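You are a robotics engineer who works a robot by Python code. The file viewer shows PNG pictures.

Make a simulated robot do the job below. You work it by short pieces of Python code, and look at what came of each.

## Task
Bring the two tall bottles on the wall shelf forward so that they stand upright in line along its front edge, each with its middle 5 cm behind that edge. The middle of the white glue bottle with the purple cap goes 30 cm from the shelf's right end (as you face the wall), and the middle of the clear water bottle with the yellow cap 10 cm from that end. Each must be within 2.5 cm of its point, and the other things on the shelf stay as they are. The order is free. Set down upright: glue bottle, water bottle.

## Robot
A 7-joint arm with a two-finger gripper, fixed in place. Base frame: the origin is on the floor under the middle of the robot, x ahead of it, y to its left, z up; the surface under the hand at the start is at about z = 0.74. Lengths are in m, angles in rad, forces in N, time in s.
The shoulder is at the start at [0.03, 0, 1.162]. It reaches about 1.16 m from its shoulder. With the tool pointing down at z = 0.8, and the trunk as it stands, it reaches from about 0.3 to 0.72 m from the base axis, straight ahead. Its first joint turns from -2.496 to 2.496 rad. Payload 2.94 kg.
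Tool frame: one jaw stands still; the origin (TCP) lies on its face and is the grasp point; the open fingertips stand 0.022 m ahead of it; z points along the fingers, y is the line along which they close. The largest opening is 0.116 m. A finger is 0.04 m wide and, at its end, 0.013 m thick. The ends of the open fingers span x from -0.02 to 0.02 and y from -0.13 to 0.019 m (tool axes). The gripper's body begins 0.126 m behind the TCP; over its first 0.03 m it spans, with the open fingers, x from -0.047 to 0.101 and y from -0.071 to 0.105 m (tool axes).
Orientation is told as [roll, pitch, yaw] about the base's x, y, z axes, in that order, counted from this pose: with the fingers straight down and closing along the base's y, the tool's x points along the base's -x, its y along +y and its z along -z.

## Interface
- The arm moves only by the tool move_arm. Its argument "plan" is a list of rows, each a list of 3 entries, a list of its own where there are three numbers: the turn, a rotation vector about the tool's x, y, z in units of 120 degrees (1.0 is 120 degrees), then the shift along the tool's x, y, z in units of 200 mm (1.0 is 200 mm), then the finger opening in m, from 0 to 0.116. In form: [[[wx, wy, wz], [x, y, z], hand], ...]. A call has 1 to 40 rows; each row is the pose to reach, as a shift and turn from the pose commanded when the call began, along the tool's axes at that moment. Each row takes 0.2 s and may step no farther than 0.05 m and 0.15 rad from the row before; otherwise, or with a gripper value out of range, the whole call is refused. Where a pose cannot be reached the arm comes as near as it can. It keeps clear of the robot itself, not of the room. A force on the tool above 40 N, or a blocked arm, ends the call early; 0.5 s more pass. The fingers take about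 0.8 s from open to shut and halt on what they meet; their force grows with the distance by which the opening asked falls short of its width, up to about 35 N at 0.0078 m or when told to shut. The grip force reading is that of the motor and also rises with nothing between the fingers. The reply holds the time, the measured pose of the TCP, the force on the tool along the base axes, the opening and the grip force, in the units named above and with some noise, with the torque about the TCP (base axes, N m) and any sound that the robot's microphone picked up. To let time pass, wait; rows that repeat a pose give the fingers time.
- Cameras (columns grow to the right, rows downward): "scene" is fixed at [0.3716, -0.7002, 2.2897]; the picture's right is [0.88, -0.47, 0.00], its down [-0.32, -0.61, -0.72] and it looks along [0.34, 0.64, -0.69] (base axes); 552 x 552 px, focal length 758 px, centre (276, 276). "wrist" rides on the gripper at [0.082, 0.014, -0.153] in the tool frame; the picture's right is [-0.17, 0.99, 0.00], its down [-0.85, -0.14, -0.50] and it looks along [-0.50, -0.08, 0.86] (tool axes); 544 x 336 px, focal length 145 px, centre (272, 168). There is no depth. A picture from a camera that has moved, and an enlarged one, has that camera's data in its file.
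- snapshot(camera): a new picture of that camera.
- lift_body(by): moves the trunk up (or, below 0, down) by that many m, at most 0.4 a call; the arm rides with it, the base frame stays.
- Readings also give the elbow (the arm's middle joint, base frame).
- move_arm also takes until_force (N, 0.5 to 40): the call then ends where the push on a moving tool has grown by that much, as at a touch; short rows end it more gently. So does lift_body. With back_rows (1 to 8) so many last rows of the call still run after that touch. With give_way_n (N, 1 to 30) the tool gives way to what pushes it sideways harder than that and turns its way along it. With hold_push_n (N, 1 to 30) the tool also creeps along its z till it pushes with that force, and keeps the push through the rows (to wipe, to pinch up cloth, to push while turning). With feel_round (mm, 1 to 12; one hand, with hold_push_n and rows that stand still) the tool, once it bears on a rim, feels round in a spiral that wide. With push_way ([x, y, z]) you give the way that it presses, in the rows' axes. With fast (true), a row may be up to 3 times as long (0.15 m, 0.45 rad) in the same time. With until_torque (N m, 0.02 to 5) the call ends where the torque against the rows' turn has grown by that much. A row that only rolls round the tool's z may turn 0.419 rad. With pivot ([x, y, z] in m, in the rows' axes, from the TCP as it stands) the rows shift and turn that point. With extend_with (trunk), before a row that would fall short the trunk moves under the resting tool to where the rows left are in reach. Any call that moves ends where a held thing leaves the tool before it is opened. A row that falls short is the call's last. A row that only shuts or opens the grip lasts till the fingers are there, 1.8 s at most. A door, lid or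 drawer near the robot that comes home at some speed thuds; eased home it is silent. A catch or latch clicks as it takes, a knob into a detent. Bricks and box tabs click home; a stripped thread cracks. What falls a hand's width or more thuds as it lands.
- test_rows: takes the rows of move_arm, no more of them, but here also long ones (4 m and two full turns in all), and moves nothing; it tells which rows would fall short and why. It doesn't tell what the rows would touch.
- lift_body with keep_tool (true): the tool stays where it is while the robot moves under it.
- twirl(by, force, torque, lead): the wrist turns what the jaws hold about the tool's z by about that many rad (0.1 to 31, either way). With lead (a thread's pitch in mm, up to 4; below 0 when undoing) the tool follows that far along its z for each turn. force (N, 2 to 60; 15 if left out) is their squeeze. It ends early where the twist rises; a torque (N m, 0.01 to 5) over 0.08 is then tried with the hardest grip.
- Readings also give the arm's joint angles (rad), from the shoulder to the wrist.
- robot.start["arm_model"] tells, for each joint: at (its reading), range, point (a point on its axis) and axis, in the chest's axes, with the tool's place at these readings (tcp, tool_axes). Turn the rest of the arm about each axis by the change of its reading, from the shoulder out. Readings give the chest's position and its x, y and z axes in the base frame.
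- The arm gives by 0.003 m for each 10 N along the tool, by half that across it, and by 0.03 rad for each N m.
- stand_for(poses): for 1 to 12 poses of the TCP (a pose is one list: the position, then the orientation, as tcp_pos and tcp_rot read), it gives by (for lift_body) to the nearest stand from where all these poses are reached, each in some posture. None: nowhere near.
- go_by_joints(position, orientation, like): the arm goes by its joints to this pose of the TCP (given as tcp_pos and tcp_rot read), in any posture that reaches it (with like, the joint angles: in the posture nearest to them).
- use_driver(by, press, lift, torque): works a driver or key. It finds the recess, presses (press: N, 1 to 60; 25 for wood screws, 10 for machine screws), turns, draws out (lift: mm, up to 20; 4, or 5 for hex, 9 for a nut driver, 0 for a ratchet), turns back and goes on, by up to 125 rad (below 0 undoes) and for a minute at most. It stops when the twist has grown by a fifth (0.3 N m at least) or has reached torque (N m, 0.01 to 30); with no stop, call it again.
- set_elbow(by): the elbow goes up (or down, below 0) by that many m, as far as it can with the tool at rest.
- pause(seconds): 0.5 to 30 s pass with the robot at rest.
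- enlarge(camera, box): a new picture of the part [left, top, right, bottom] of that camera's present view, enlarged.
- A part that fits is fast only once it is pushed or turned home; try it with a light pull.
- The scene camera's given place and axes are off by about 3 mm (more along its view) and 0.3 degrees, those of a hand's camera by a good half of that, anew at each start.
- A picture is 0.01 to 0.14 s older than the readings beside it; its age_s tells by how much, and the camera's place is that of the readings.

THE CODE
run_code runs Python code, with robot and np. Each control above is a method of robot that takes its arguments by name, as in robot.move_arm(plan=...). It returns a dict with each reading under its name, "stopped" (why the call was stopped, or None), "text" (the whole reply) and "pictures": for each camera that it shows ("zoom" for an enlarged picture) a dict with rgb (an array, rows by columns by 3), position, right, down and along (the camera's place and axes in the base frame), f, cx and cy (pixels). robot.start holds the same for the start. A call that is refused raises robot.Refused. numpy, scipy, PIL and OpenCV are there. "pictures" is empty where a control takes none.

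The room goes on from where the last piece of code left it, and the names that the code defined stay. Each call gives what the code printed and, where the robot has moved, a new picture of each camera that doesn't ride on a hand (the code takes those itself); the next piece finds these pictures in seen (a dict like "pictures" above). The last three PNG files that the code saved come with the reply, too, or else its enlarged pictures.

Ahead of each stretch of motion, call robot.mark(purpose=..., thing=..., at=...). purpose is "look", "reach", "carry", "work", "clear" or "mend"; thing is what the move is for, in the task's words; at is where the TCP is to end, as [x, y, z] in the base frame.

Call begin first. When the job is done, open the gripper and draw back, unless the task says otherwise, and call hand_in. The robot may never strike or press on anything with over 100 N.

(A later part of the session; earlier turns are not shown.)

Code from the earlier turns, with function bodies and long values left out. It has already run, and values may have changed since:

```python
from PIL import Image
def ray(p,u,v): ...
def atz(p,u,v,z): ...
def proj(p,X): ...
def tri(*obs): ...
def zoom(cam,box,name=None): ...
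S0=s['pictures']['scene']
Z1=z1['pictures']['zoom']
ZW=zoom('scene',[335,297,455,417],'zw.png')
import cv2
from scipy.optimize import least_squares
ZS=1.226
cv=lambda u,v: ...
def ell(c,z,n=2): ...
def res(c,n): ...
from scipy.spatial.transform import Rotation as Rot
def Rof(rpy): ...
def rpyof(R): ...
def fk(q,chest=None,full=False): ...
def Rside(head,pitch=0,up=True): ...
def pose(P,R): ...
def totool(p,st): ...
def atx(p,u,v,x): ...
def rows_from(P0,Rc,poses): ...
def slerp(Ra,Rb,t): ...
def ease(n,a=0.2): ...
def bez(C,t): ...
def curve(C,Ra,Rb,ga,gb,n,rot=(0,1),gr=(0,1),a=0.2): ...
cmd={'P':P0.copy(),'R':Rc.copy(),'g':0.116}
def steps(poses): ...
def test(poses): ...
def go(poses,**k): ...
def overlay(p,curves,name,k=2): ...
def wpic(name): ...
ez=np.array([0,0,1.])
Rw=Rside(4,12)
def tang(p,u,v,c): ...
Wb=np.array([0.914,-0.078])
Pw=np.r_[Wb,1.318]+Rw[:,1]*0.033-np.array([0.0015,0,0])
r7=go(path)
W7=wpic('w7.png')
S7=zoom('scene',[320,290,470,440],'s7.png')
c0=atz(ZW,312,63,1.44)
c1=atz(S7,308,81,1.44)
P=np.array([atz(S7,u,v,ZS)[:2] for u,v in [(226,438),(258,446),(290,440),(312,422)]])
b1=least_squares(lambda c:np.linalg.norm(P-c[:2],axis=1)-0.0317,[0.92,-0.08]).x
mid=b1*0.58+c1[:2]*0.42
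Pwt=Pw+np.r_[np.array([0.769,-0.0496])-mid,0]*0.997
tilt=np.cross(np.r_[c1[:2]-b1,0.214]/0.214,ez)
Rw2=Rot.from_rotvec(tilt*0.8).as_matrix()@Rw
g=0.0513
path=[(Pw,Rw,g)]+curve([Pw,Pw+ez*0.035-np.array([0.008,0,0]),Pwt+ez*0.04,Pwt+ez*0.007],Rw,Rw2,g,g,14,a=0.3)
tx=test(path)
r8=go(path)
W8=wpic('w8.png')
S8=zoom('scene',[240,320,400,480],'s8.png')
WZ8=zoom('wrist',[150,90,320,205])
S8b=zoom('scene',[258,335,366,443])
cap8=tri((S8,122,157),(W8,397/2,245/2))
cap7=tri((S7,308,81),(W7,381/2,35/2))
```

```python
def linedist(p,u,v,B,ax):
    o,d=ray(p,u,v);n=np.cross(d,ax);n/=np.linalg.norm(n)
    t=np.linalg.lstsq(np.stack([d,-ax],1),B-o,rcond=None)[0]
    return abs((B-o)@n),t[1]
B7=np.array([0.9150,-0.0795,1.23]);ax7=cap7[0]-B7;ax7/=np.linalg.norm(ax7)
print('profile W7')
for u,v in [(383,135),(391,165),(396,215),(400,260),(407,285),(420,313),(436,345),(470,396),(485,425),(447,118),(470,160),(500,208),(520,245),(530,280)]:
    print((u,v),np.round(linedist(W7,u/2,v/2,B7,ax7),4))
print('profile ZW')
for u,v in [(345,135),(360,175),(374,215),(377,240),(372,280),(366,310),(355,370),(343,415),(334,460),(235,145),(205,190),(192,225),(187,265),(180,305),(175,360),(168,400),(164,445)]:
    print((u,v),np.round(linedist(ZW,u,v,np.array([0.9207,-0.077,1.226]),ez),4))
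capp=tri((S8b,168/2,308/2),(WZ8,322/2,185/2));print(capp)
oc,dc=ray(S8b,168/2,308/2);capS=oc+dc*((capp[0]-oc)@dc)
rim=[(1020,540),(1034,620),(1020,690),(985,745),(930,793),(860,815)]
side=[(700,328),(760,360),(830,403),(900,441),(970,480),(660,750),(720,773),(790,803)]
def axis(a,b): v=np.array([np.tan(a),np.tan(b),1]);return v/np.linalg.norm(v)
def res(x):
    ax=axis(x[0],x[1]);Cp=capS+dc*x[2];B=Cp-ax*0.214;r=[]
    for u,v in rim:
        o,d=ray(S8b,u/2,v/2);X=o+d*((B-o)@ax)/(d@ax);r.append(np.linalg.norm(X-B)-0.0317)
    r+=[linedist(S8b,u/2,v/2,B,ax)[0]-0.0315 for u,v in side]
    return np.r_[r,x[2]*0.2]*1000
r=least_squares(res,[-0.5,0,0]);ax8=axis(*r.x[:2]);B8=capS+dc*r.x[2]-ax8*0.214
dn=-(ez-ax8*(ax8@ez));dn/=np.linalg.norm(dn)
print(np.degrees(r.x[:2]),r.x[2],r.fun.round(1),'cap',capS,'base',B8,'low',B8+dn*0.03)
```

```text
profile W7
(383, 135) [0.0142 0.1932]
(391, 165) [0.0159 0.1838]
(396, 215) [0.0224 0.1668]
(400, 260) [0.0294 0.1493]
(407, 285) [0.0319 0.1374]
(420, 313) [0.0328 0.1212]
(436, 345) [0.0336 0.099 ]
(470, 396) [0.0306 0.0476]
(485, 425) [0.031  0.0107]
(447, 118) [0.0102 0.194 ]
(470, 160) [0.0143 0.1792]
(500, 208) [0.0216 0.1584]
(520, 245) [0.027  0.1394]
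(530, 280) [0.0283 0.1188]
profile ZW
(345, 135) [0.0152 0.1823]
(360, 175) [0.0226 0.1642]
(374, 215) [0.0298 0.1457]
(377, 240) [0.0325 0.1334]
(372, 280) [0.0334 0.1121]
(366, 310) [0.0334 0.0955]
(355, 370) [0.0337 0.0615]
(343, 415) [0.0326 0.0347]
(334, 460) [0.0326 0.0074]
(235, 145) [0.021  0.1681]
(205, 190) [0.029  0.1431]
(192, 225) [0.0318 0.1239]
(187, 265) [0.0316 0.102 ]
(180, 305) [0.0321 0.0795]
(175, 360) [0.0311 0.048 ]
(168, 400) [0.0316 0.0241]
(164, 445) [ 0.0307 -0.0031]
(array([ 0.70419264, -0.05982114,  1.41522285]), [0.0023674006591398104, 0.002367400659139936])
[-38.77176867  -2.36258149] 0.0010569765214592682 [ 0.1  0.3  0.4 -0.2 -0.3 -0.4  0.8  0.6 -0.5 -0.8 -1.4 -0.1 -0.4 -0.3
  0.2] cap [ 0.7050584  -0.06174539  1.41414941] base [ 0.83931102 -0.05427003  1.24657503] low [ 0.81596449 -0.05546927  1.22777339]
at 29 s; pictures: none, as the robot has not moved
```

```python
r9=robot.pause(seconds=0.5);print(r9['text'])
WZ9=zoom('wrist',[150,90,320,205]);Image.fromarray(WZ9['rgb']).resize((1088,672),Image.BICUBIC).save('wz9.png')
def yel(p):
    h=cv2.cvtColor(p['rgb'],cv2.COLOR_RGB2HSV);m=((h[...,0]>14)&(h[...,0]<32)&(h[...,1]>110)).astype(np.uint8)
    n,l,st,c=cv2.connectedComponentsWithStats(m);i=1+np.argmax(st[1:,4]);return c[i].round(1),st[i]
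print(yel(WZ8),yel(WZ9))
Rm=slerp(Rof(r8['tcp_rot']),Rof(r9['tcp_rot']),0.5);Pm=(np.array(r8['tcp_pos'])+np.array(r9['tcp_pos']))/2
off=np.array([-0.003,0.001,0.002])
Bt=Rm.T@(B8+off-Pm);axt=Rm.T@ax8;print('base in tool',Bt,'axis',axt)
def align(a,b):
    c=np.cross(a,b);return Rot.from_rotvec(c/np.linalg.norm(c)*np.arctan2(np.linalg.norm(c),a@b)).as_matrix()
Rf=align(cmd['R']@axt,ez)@cmd['R'];print(Rf.round(3))
def lowpt(R):
    a=R@axt;return (R@Bt)[2]-0.031*np.hypot(a[0],a[1])
WT=np.array([0.765,-0.050])
Pf=np.r_[WT,1.23]-Rf@Bt;print('final',Pf)
n=14;path=[]
Ps=cmd['P'].copy();Ps[2]=1.23-lowpt(cmd['R'])
path=[((cmd['P']+Ps)/2,cmd['R'],g),(Ps+ez*0.002,cmd['R'],g)]
for u in ease(n,0.3):
    R=slerp(cmd['R'],Rf,u);P=Ps+(Pf-Ps)*u;P[2]=1.23-lowpt(R)+0.006+0.004*min(1,u*4);path.append((P,R,g))
for p,_,_ in path:print(p.round(4))
print(steps(path),test(path+[(Pf,Rf,g),(Pf+np.array([-0.11,-0.015,0.05]),Rf,g)]))
```

```text
t: 29.0
tcp_pos: [0.7591, -0.0872, 1.3356]
tcp_rot: [0.046, 1.394, -3.036]
force: [-5.0, -6.3, 19.2]
mean force: [-4.9, -5.39, 20.2]
torque: [0.06, -0.64, -0.13]
finger_gap: 0.0584
grip_force: 31.9
joint angles: [0.072, 0.154, 0.433, 0.522, 2.642, 0.222, -0.499]
elbow: [0.2971, -0.1722, 1.5321]
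trunk travel left (down, up): [-0.352, 0.138]
chest position: [0.0005, -0.0027, 1.2598]
chest axes: [[1.0, -0.0001, 0.0004], [0.0001, 1.0, 0.0013], [-0.0004, -0.0013, 1.0]]
(array([182. , 109.9]), array([   96,    27,   172,   166, 21144], dtype=int32)) (array([182.2, 110.4]), array([   96,    27,   172,   167, 21194], dtype=int32))
base in tool [-0.07167321 -0.02980252  0.09314188] axis [ 0.65815408 -0.00106789 -0.7528825 ]
[[ 0.751  0.072  0.656]
 [ 0.053 -0.997  0.048]
 [ 0.658 -0.001 -0.753]]
final [ 0.75982016 -0.08037629  1.34726508]
[ 0.7639 -0.0815  1.3316]
[ 0.7639 -0.0815  1.3403]
[ 0.7638 -0.0815  1.3454]
[ 0.7636 -0.0814  1.3476]
[ 0.7633 -0.0813  1.3506]
[ 0.763  -0.0812  1.3542]
[ 0.7626 -0.0811  1.3564]
[ 0.7622 -0.081   1.3578]
[ 0.7618 -0.0809  1.3589]
[ 0.7615 -0.0808  1.3595]
[ 0.7611 -0.0807  1.3597]
[ 0.7607 -0.0806  1.3595]
[ 0.7604 -0.0805  1.3589]
[ 0.7601 -0.0805  1.3582]
[ 0.7599 -0.0804  1.3576]
[ 0.7598 -0.0804  1.3573]
[0.009 0.058] every row is in reach
at 29 s; pictures: scene, wz9.png
```

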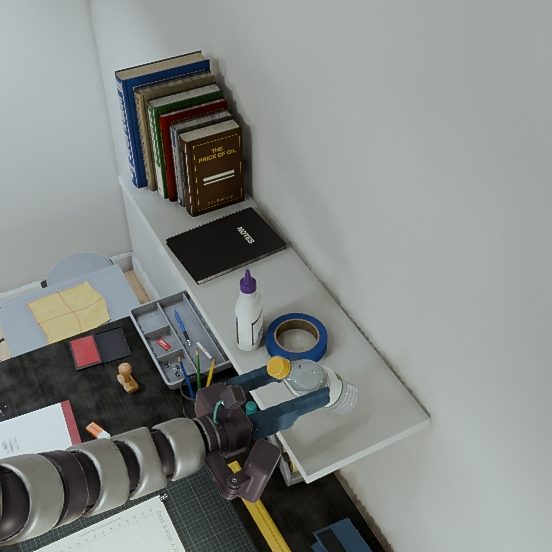

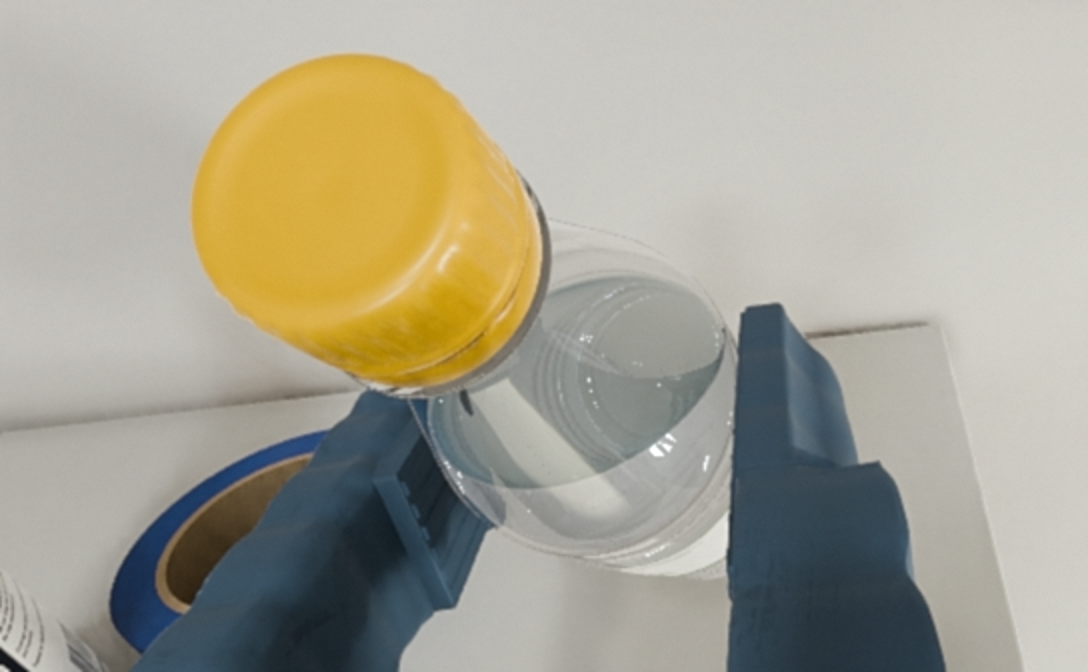

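```python
robot.mark(purpose='mend',thing='clear water bottle with the yellow cap',at=[float(x) for x in Pf])
r10=go(path[:3])
WZ10=zoom('wrist',[150,90,320,205]);y10=yel(WZ10);print(y10)
if np.linalg.norm(y10[0]-yel(WZ9)[0])<12 and r10['force'][2]<-2.5 and not r10['stopped']:
    r11=go(path[3:])
    WZ11=zoom('wrist',[150,90,320,205]);print(yel(WZ11))
W11=wpic('w11.png');S11=zoom('scene',[240,320,390,470],'s11.png')
```

```text
t: 30.0
tcp_pos: [0.7614, -0.0819, 1.3467]
tcp_rot: [0.046, 1.344, -3.023]
force: [1.0, 0.3, -4.1]
torque: [-0.16, 0.13, 0.01]
finger_gap: 0.0584
grip_force: 31.8
joint angles: [0.058, 0.14, 0.401, 0.511, 2.714, 0.185, -0.482]
elbow: [0.2936, -0.1637, 1.5531]
joints allow a turn about the tool's z of: [4.014, -3.84]
trunk travel left (down, up): [-0.352, 0.138]
chest position: [0.0024, -0.0006, 1.2578]
chest axes: [[1.0, 0.0004, -0.0019], [-0.0004, 1.0, 0.0005], [0.0019, -0.0005, 1.0]]
cmd [ 0.7638 -0.0815  1.3454] rot err [-0.0041  0.0009  0.0038]
(array([182.2, 111.3]), array([   96,    28,   172,   166, 21294], dtype=int32))
t: 33.0
tcp_pos: [0.7594, -0.0819, 1.3568]
tcp_rot: [0.004, 0.718, -3.069]
force: [0.4, 0.3, -4.0]
torque: [-0.14, 0.02, -0.03]
finger_gap: 0.0584
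grip_force: 32.1
joint angles: [-0.264, 0.155, 0.332, 0.278, 2.634, -0.253, -0.122]
elbow: [0.3337, -0.0919, 1.6288]
joints allow a turn about the tool's z of: [3.142, -2.793]
trunk travel left (down, up): [-0.352, 0.138]
chest position: [0.0019, -0.0018, 1.2589]
chest axes: [[1.0, 0.0, -0.0023], [0.0, 1.0, 0.0004], [0.0023, -0.0004, 1.0]]
cmd [ 0.7598 -0.0804  1.3573] rot err [-0.0041  0.0001 -0.0017]
(array([176.5, 115.7]), array([   82,    28,   190,   186, 23238], dtype=int32))
at 33 s; pictures: scene, w11.png, s11.png
```

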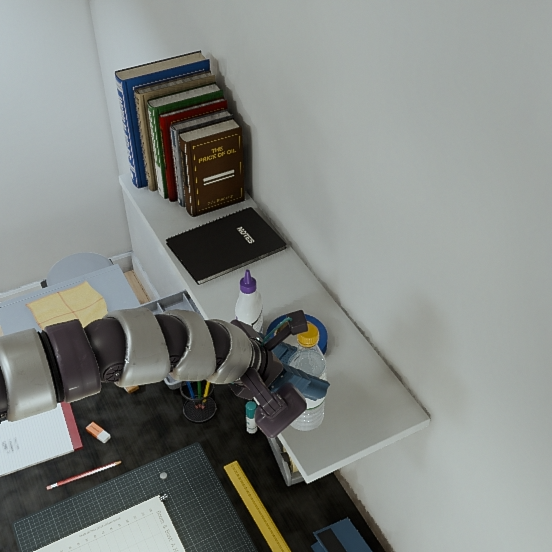

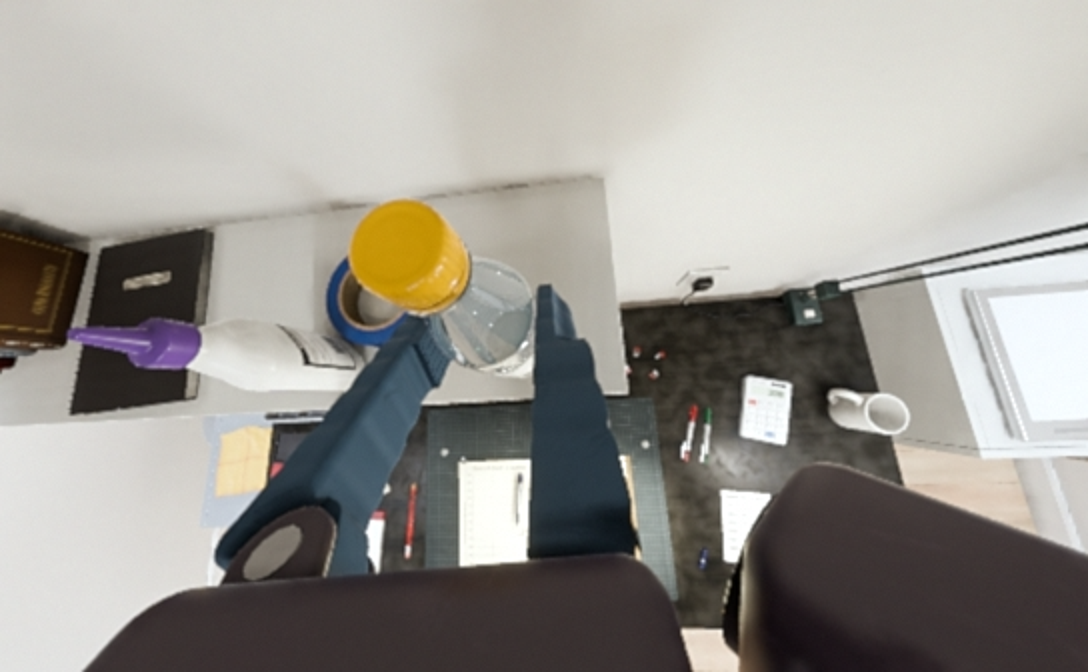

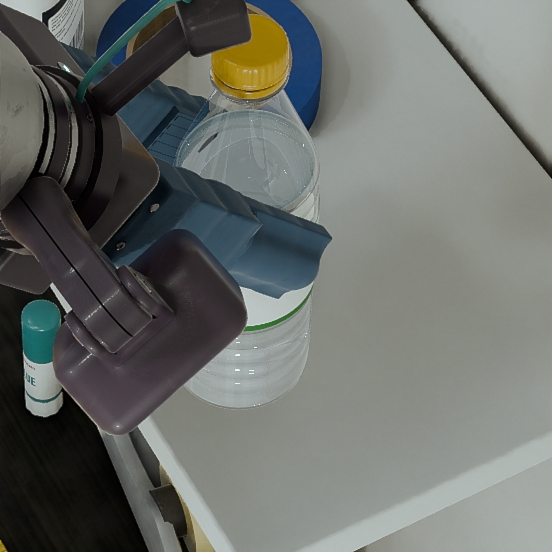

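```python
P=np.array([atz(S11,u,v,ZS+0.01)[:2] for u,v in [(187,388),(210,403),(240,408),(270,402),(292,388),(305,365)]])
b2=least_squares(lambda c:np.linalg.norm(P-c[:2],axis=1)-0.0317,[0.77,-0.05]).x
c2=atz(S11,251,40,1.45);print(b2,c2)
lean=np.linalg.norm(c2[:2]-b2)/0.214;print('lean',np.degrees(lean))
if lean<0.03:
    robot.mark(purpose='carry',thing='clear water bottle with the yellow cap',at=[float(x) for x in Pf])
    Pc=cmd['P'].copy()
    r12=go([(Pc-ez*d,Rf,g) for d in (0.003,0.006,0.008,0.0095,0.011,0.0125,0.014,0.0155,0.017)],until_force=4.5)
    cmd.update(P=np.r_[Pc[:2],r12['tcp_pos'][2]] if r12['stopped'] else cmd['P'],R=Rf)
    W12=wpic('w12.png');S12=zoom('scene',[240,310,380,450],'s12.png')
```

```text
[ 0.76763775 -0.05123806] [ 0.7662504 -0.053246   1.45     ]
lean 0.6534400117126914
t: 34.3
tcp_pos: [0.756, -0.081, 1.3521]
tcp_rot: [0.002, 0.718, -3.07]
force: [-0.2, 0.0, -4.6]
torque: [-0.09, -0.03, -0.01]
finger_gap: 0.0584
grip_force: 31.9
joint angles: [-0.346, 0.148, 0.389, 0.267, 2.519, -0.262, -0.101]
elbow: [0.3326, -0.1008, 1.6208]
joints allow a turn about the tool's z of: [3.142, -2.793]
trunk travel left (down, up): [-0.353, 0.137]
chest position: [0.0017, -0.0018, 1.2589]
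chest axes: [[1.0, 0.0, -0.0021], [0.0, 1.0, 0.0004], [0.0021, -0.0004, 1.0]]
stopped in row 4: the force on the tool changed by as much as was asked; the commanded pose now lies on the row's line, as far along as the tool got
cmd [ 0.756  -0.081   1.3521] rot err [0. 0. 0.]
at 34 s; pictures: scene, w12.png, s12.png
```

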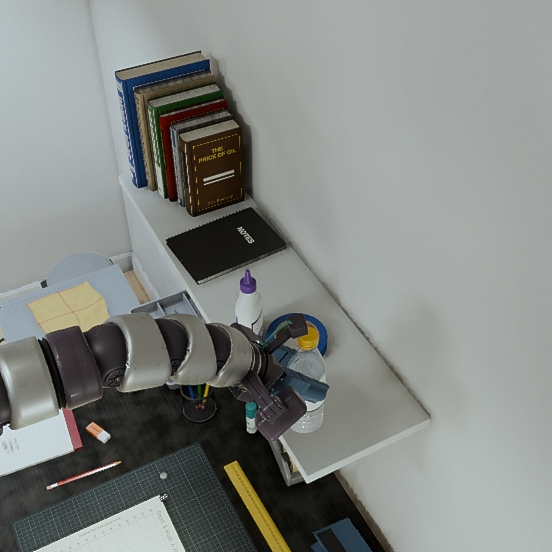

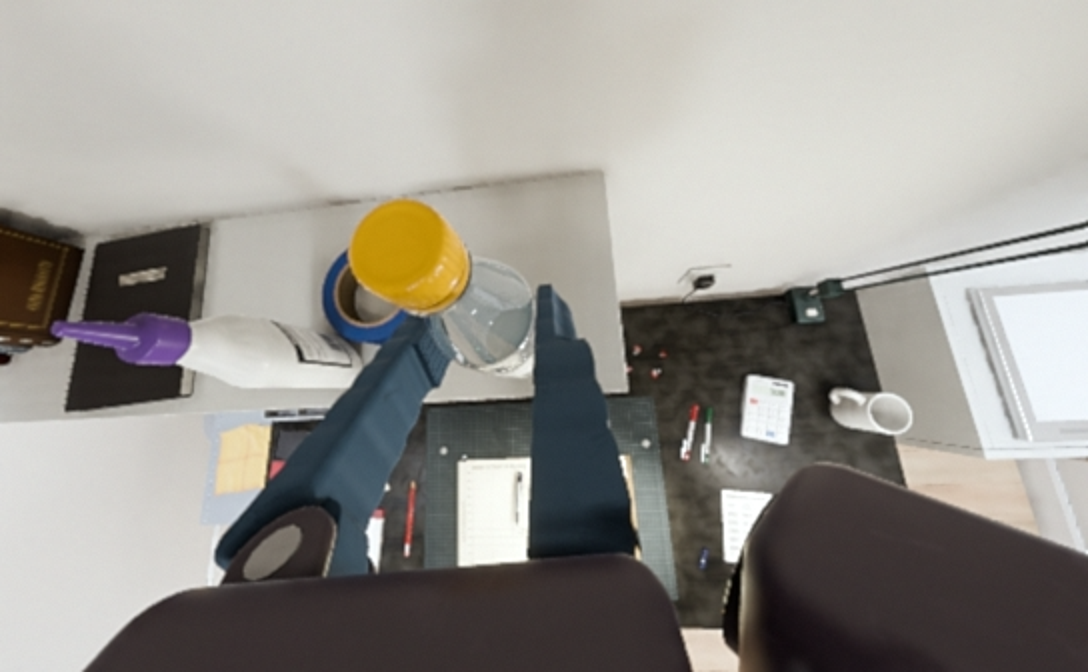

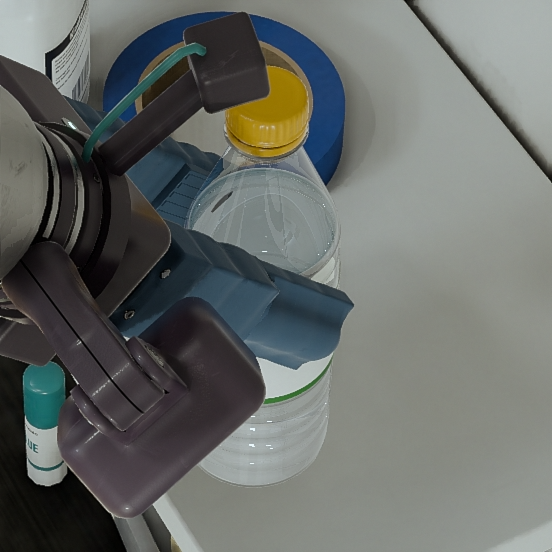

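```python
Pc=cmd['P'].copy();ex=np.array([1.,0,0])
P1=Pc-ez*0.005+ex*0.001
r13=go([(Pc-ez*0.0025+ex*0.001,Rf,g),(Pc-ez*0.004+ex*0.001,Rf,g),(P1,Rf,g)])
```

```text
t: 35.2
tcp_pos: [0.7603, -0.0821, 1.3509]
tcp_rot: [-0.008, 0.714, -3.072]
force: [-1.7, 0.4, 6.7]
torque: [-0.01, 0.29, 0.06]
finger_gap: 0.0584
grip_force: 32.3
joint angles: [-0.36, 0.152, 0.396, 0.26, 2.527, -0.267, -0.115]
elbow: [0.3341, -0.0996, 1.616]
joints allow a turn about the tool's z of: [3.142, -2.793]
trunk travel left (down, up): [-0.353, 0.137]
chest position: [0.0023, -0.0008, 1.2597]
chest axes: [[1.0, 0.0, -0.0012], [0.0, 1.0, 0.0003], [0.0012, -0.0003, 1.0]]
cmd [ 0.7608 -0.0804  1.3471] rot err [0.0046 0.0047 0.0032]
at 35 s; pictures: scene
```

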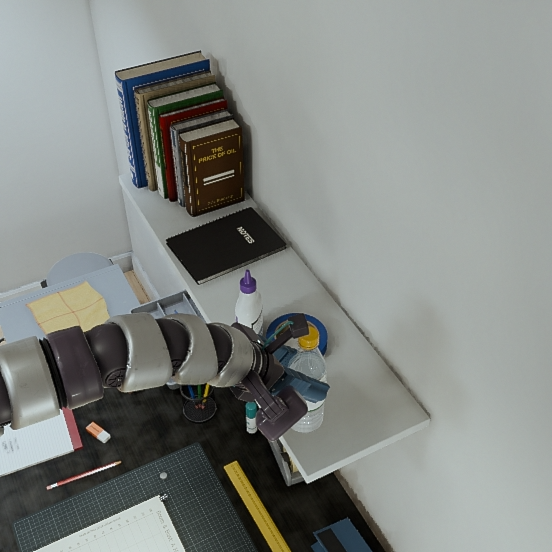

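```python
Pc=cmd['P']+ez*0.003;ry=Rf[:,1];bk=-np.array([np.cos(np.radians(4.1)),np.sin(np.radians(4.1)),0])
A=Pc+ry*0.009+bk*0.003
E_=Pc+ry*0.016+bk*0.14+ez*0.05
path=[(Pc,Rf,0.057),(Pc,Rf,0.066),(Pc+ry*0.004,Rf,0.082),(A,Rf,0.098)]+curve([A,A+ry*0.007+bk*0.02+ez*0.007,E_],Rf,Rf,0.098,0.116,9,gr=(0,0.4),a=0.35)
tx=test(path);print(steps(path),tx);assert tx.startswith('every')
robot.mark(purpose='clear',thing='clear water bottle with the yellow cap',at=[float(x) for x in E_])
r14=go(path)
W14=wpic('w14.png');S14=zoom('scene',[215,255,445,485],'s14.png');S15=zoom('scene',[250,315,370,435],'s15.png')
```

```text
[0.022 0.   ] every row is in reach
t: 38.2
tcp_pos: [0.622, -0.1085, 1.4009]
tcp_rot: [0.001, 0.722, -3.065]
force: [-1.0, -0.4, -0.1]
torque: [0.05, 0.0, 0.03]
finger_gap: 0.1158
grip_force: 0.1
joint angles: [-0.106, 0.012, 0.386, 0.401, 2.316, -0.264, 0.077]
elbow: [0.1986, -0.1504, 1.6684]
joints allow a turn about the tool's z of: [3.142, -3.142]
trunk travel left (down, up): [-0.353, 0.137]
chest position: [0.0023, -0.0012, 1.2596]
chest axes: [[1.0, 0.0, -0.0012], [0.0, 1.0, 0.0006], [0.0012, -0.0006, 1.0]]
cmd [ 0.6223 -0.1063  1.4001] rot err [-0.0015 -0.0038  0.0043]
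at 38 s; pictures: scene, w14.png, s14.png, s15.png
```

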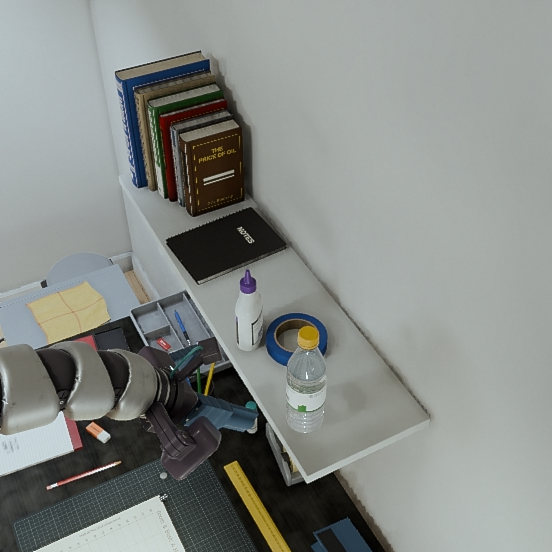

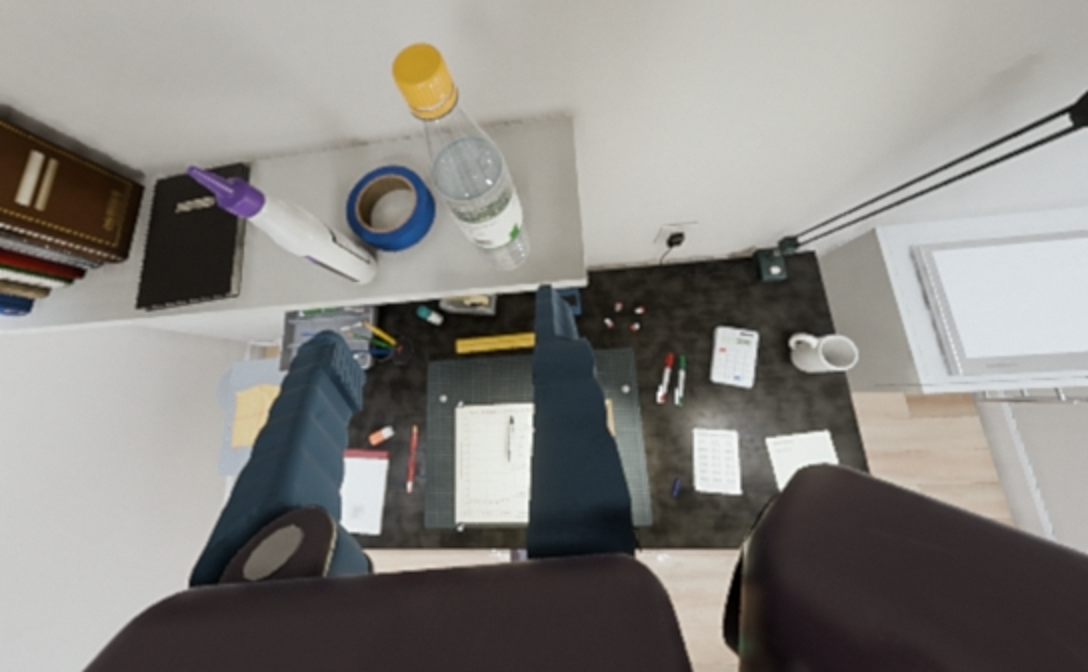

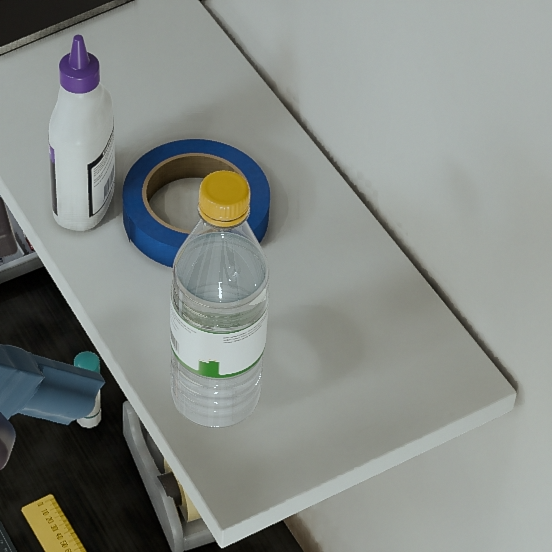

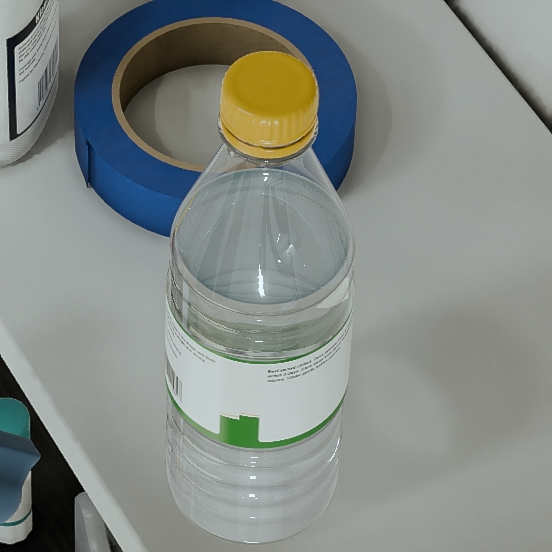

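```python
FR=atz(Z1,127,488,ZS)
print('glue',(atz(S14,78,36.5,1.402)-FR)[:2].round(4))
print('water cap',(atz(S15,270,84,1.44)-FR)[:2].round(4))
P=np.array([atz(S15,u,v,ZS)[:2] for u,v in [(178,506),(210,533),(252,543),(295,535),(325,510)]])
print('water base',(least_squares(lambda c:np.linalg.norm(P-c[:2],axis=1)-0.0317,[0.77,-0.05]).x-FR[:2]).round(4))
print('tape seam',atz(Z1,22,172,ZS).round(4),atz(S15,88,187,ZS).round(4))
Sn=robot.snapshot(camera='scene')['pictures']['scene']
Image.fromarray(np.clip(abs(Sn['rgb'].astype(int)-S0['rgb'])*3,0,255).astype(np.uint8)).save('diff.png')
```

```text
glue [0.0462 0.3022]
water cap [0.0498 0.0995]
water base [0.05   0.1004]
tape seam [0.7775 0.1008 1.226 ] [0.7785 0.0997 1.226 ]
at 38 s; pictures: diff.png
```

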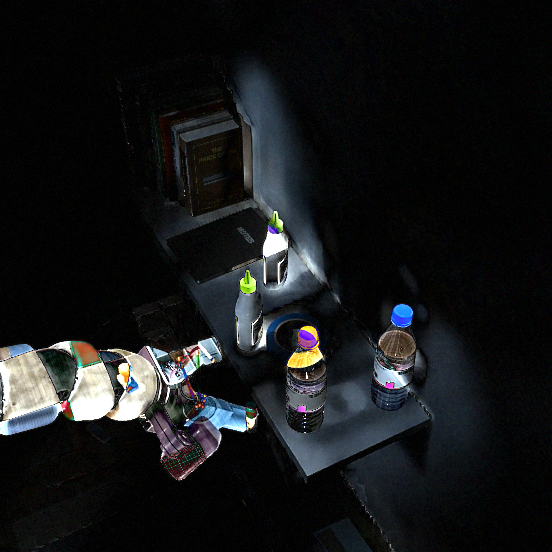

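Request:
hand_in()

```text
Handed in.
```

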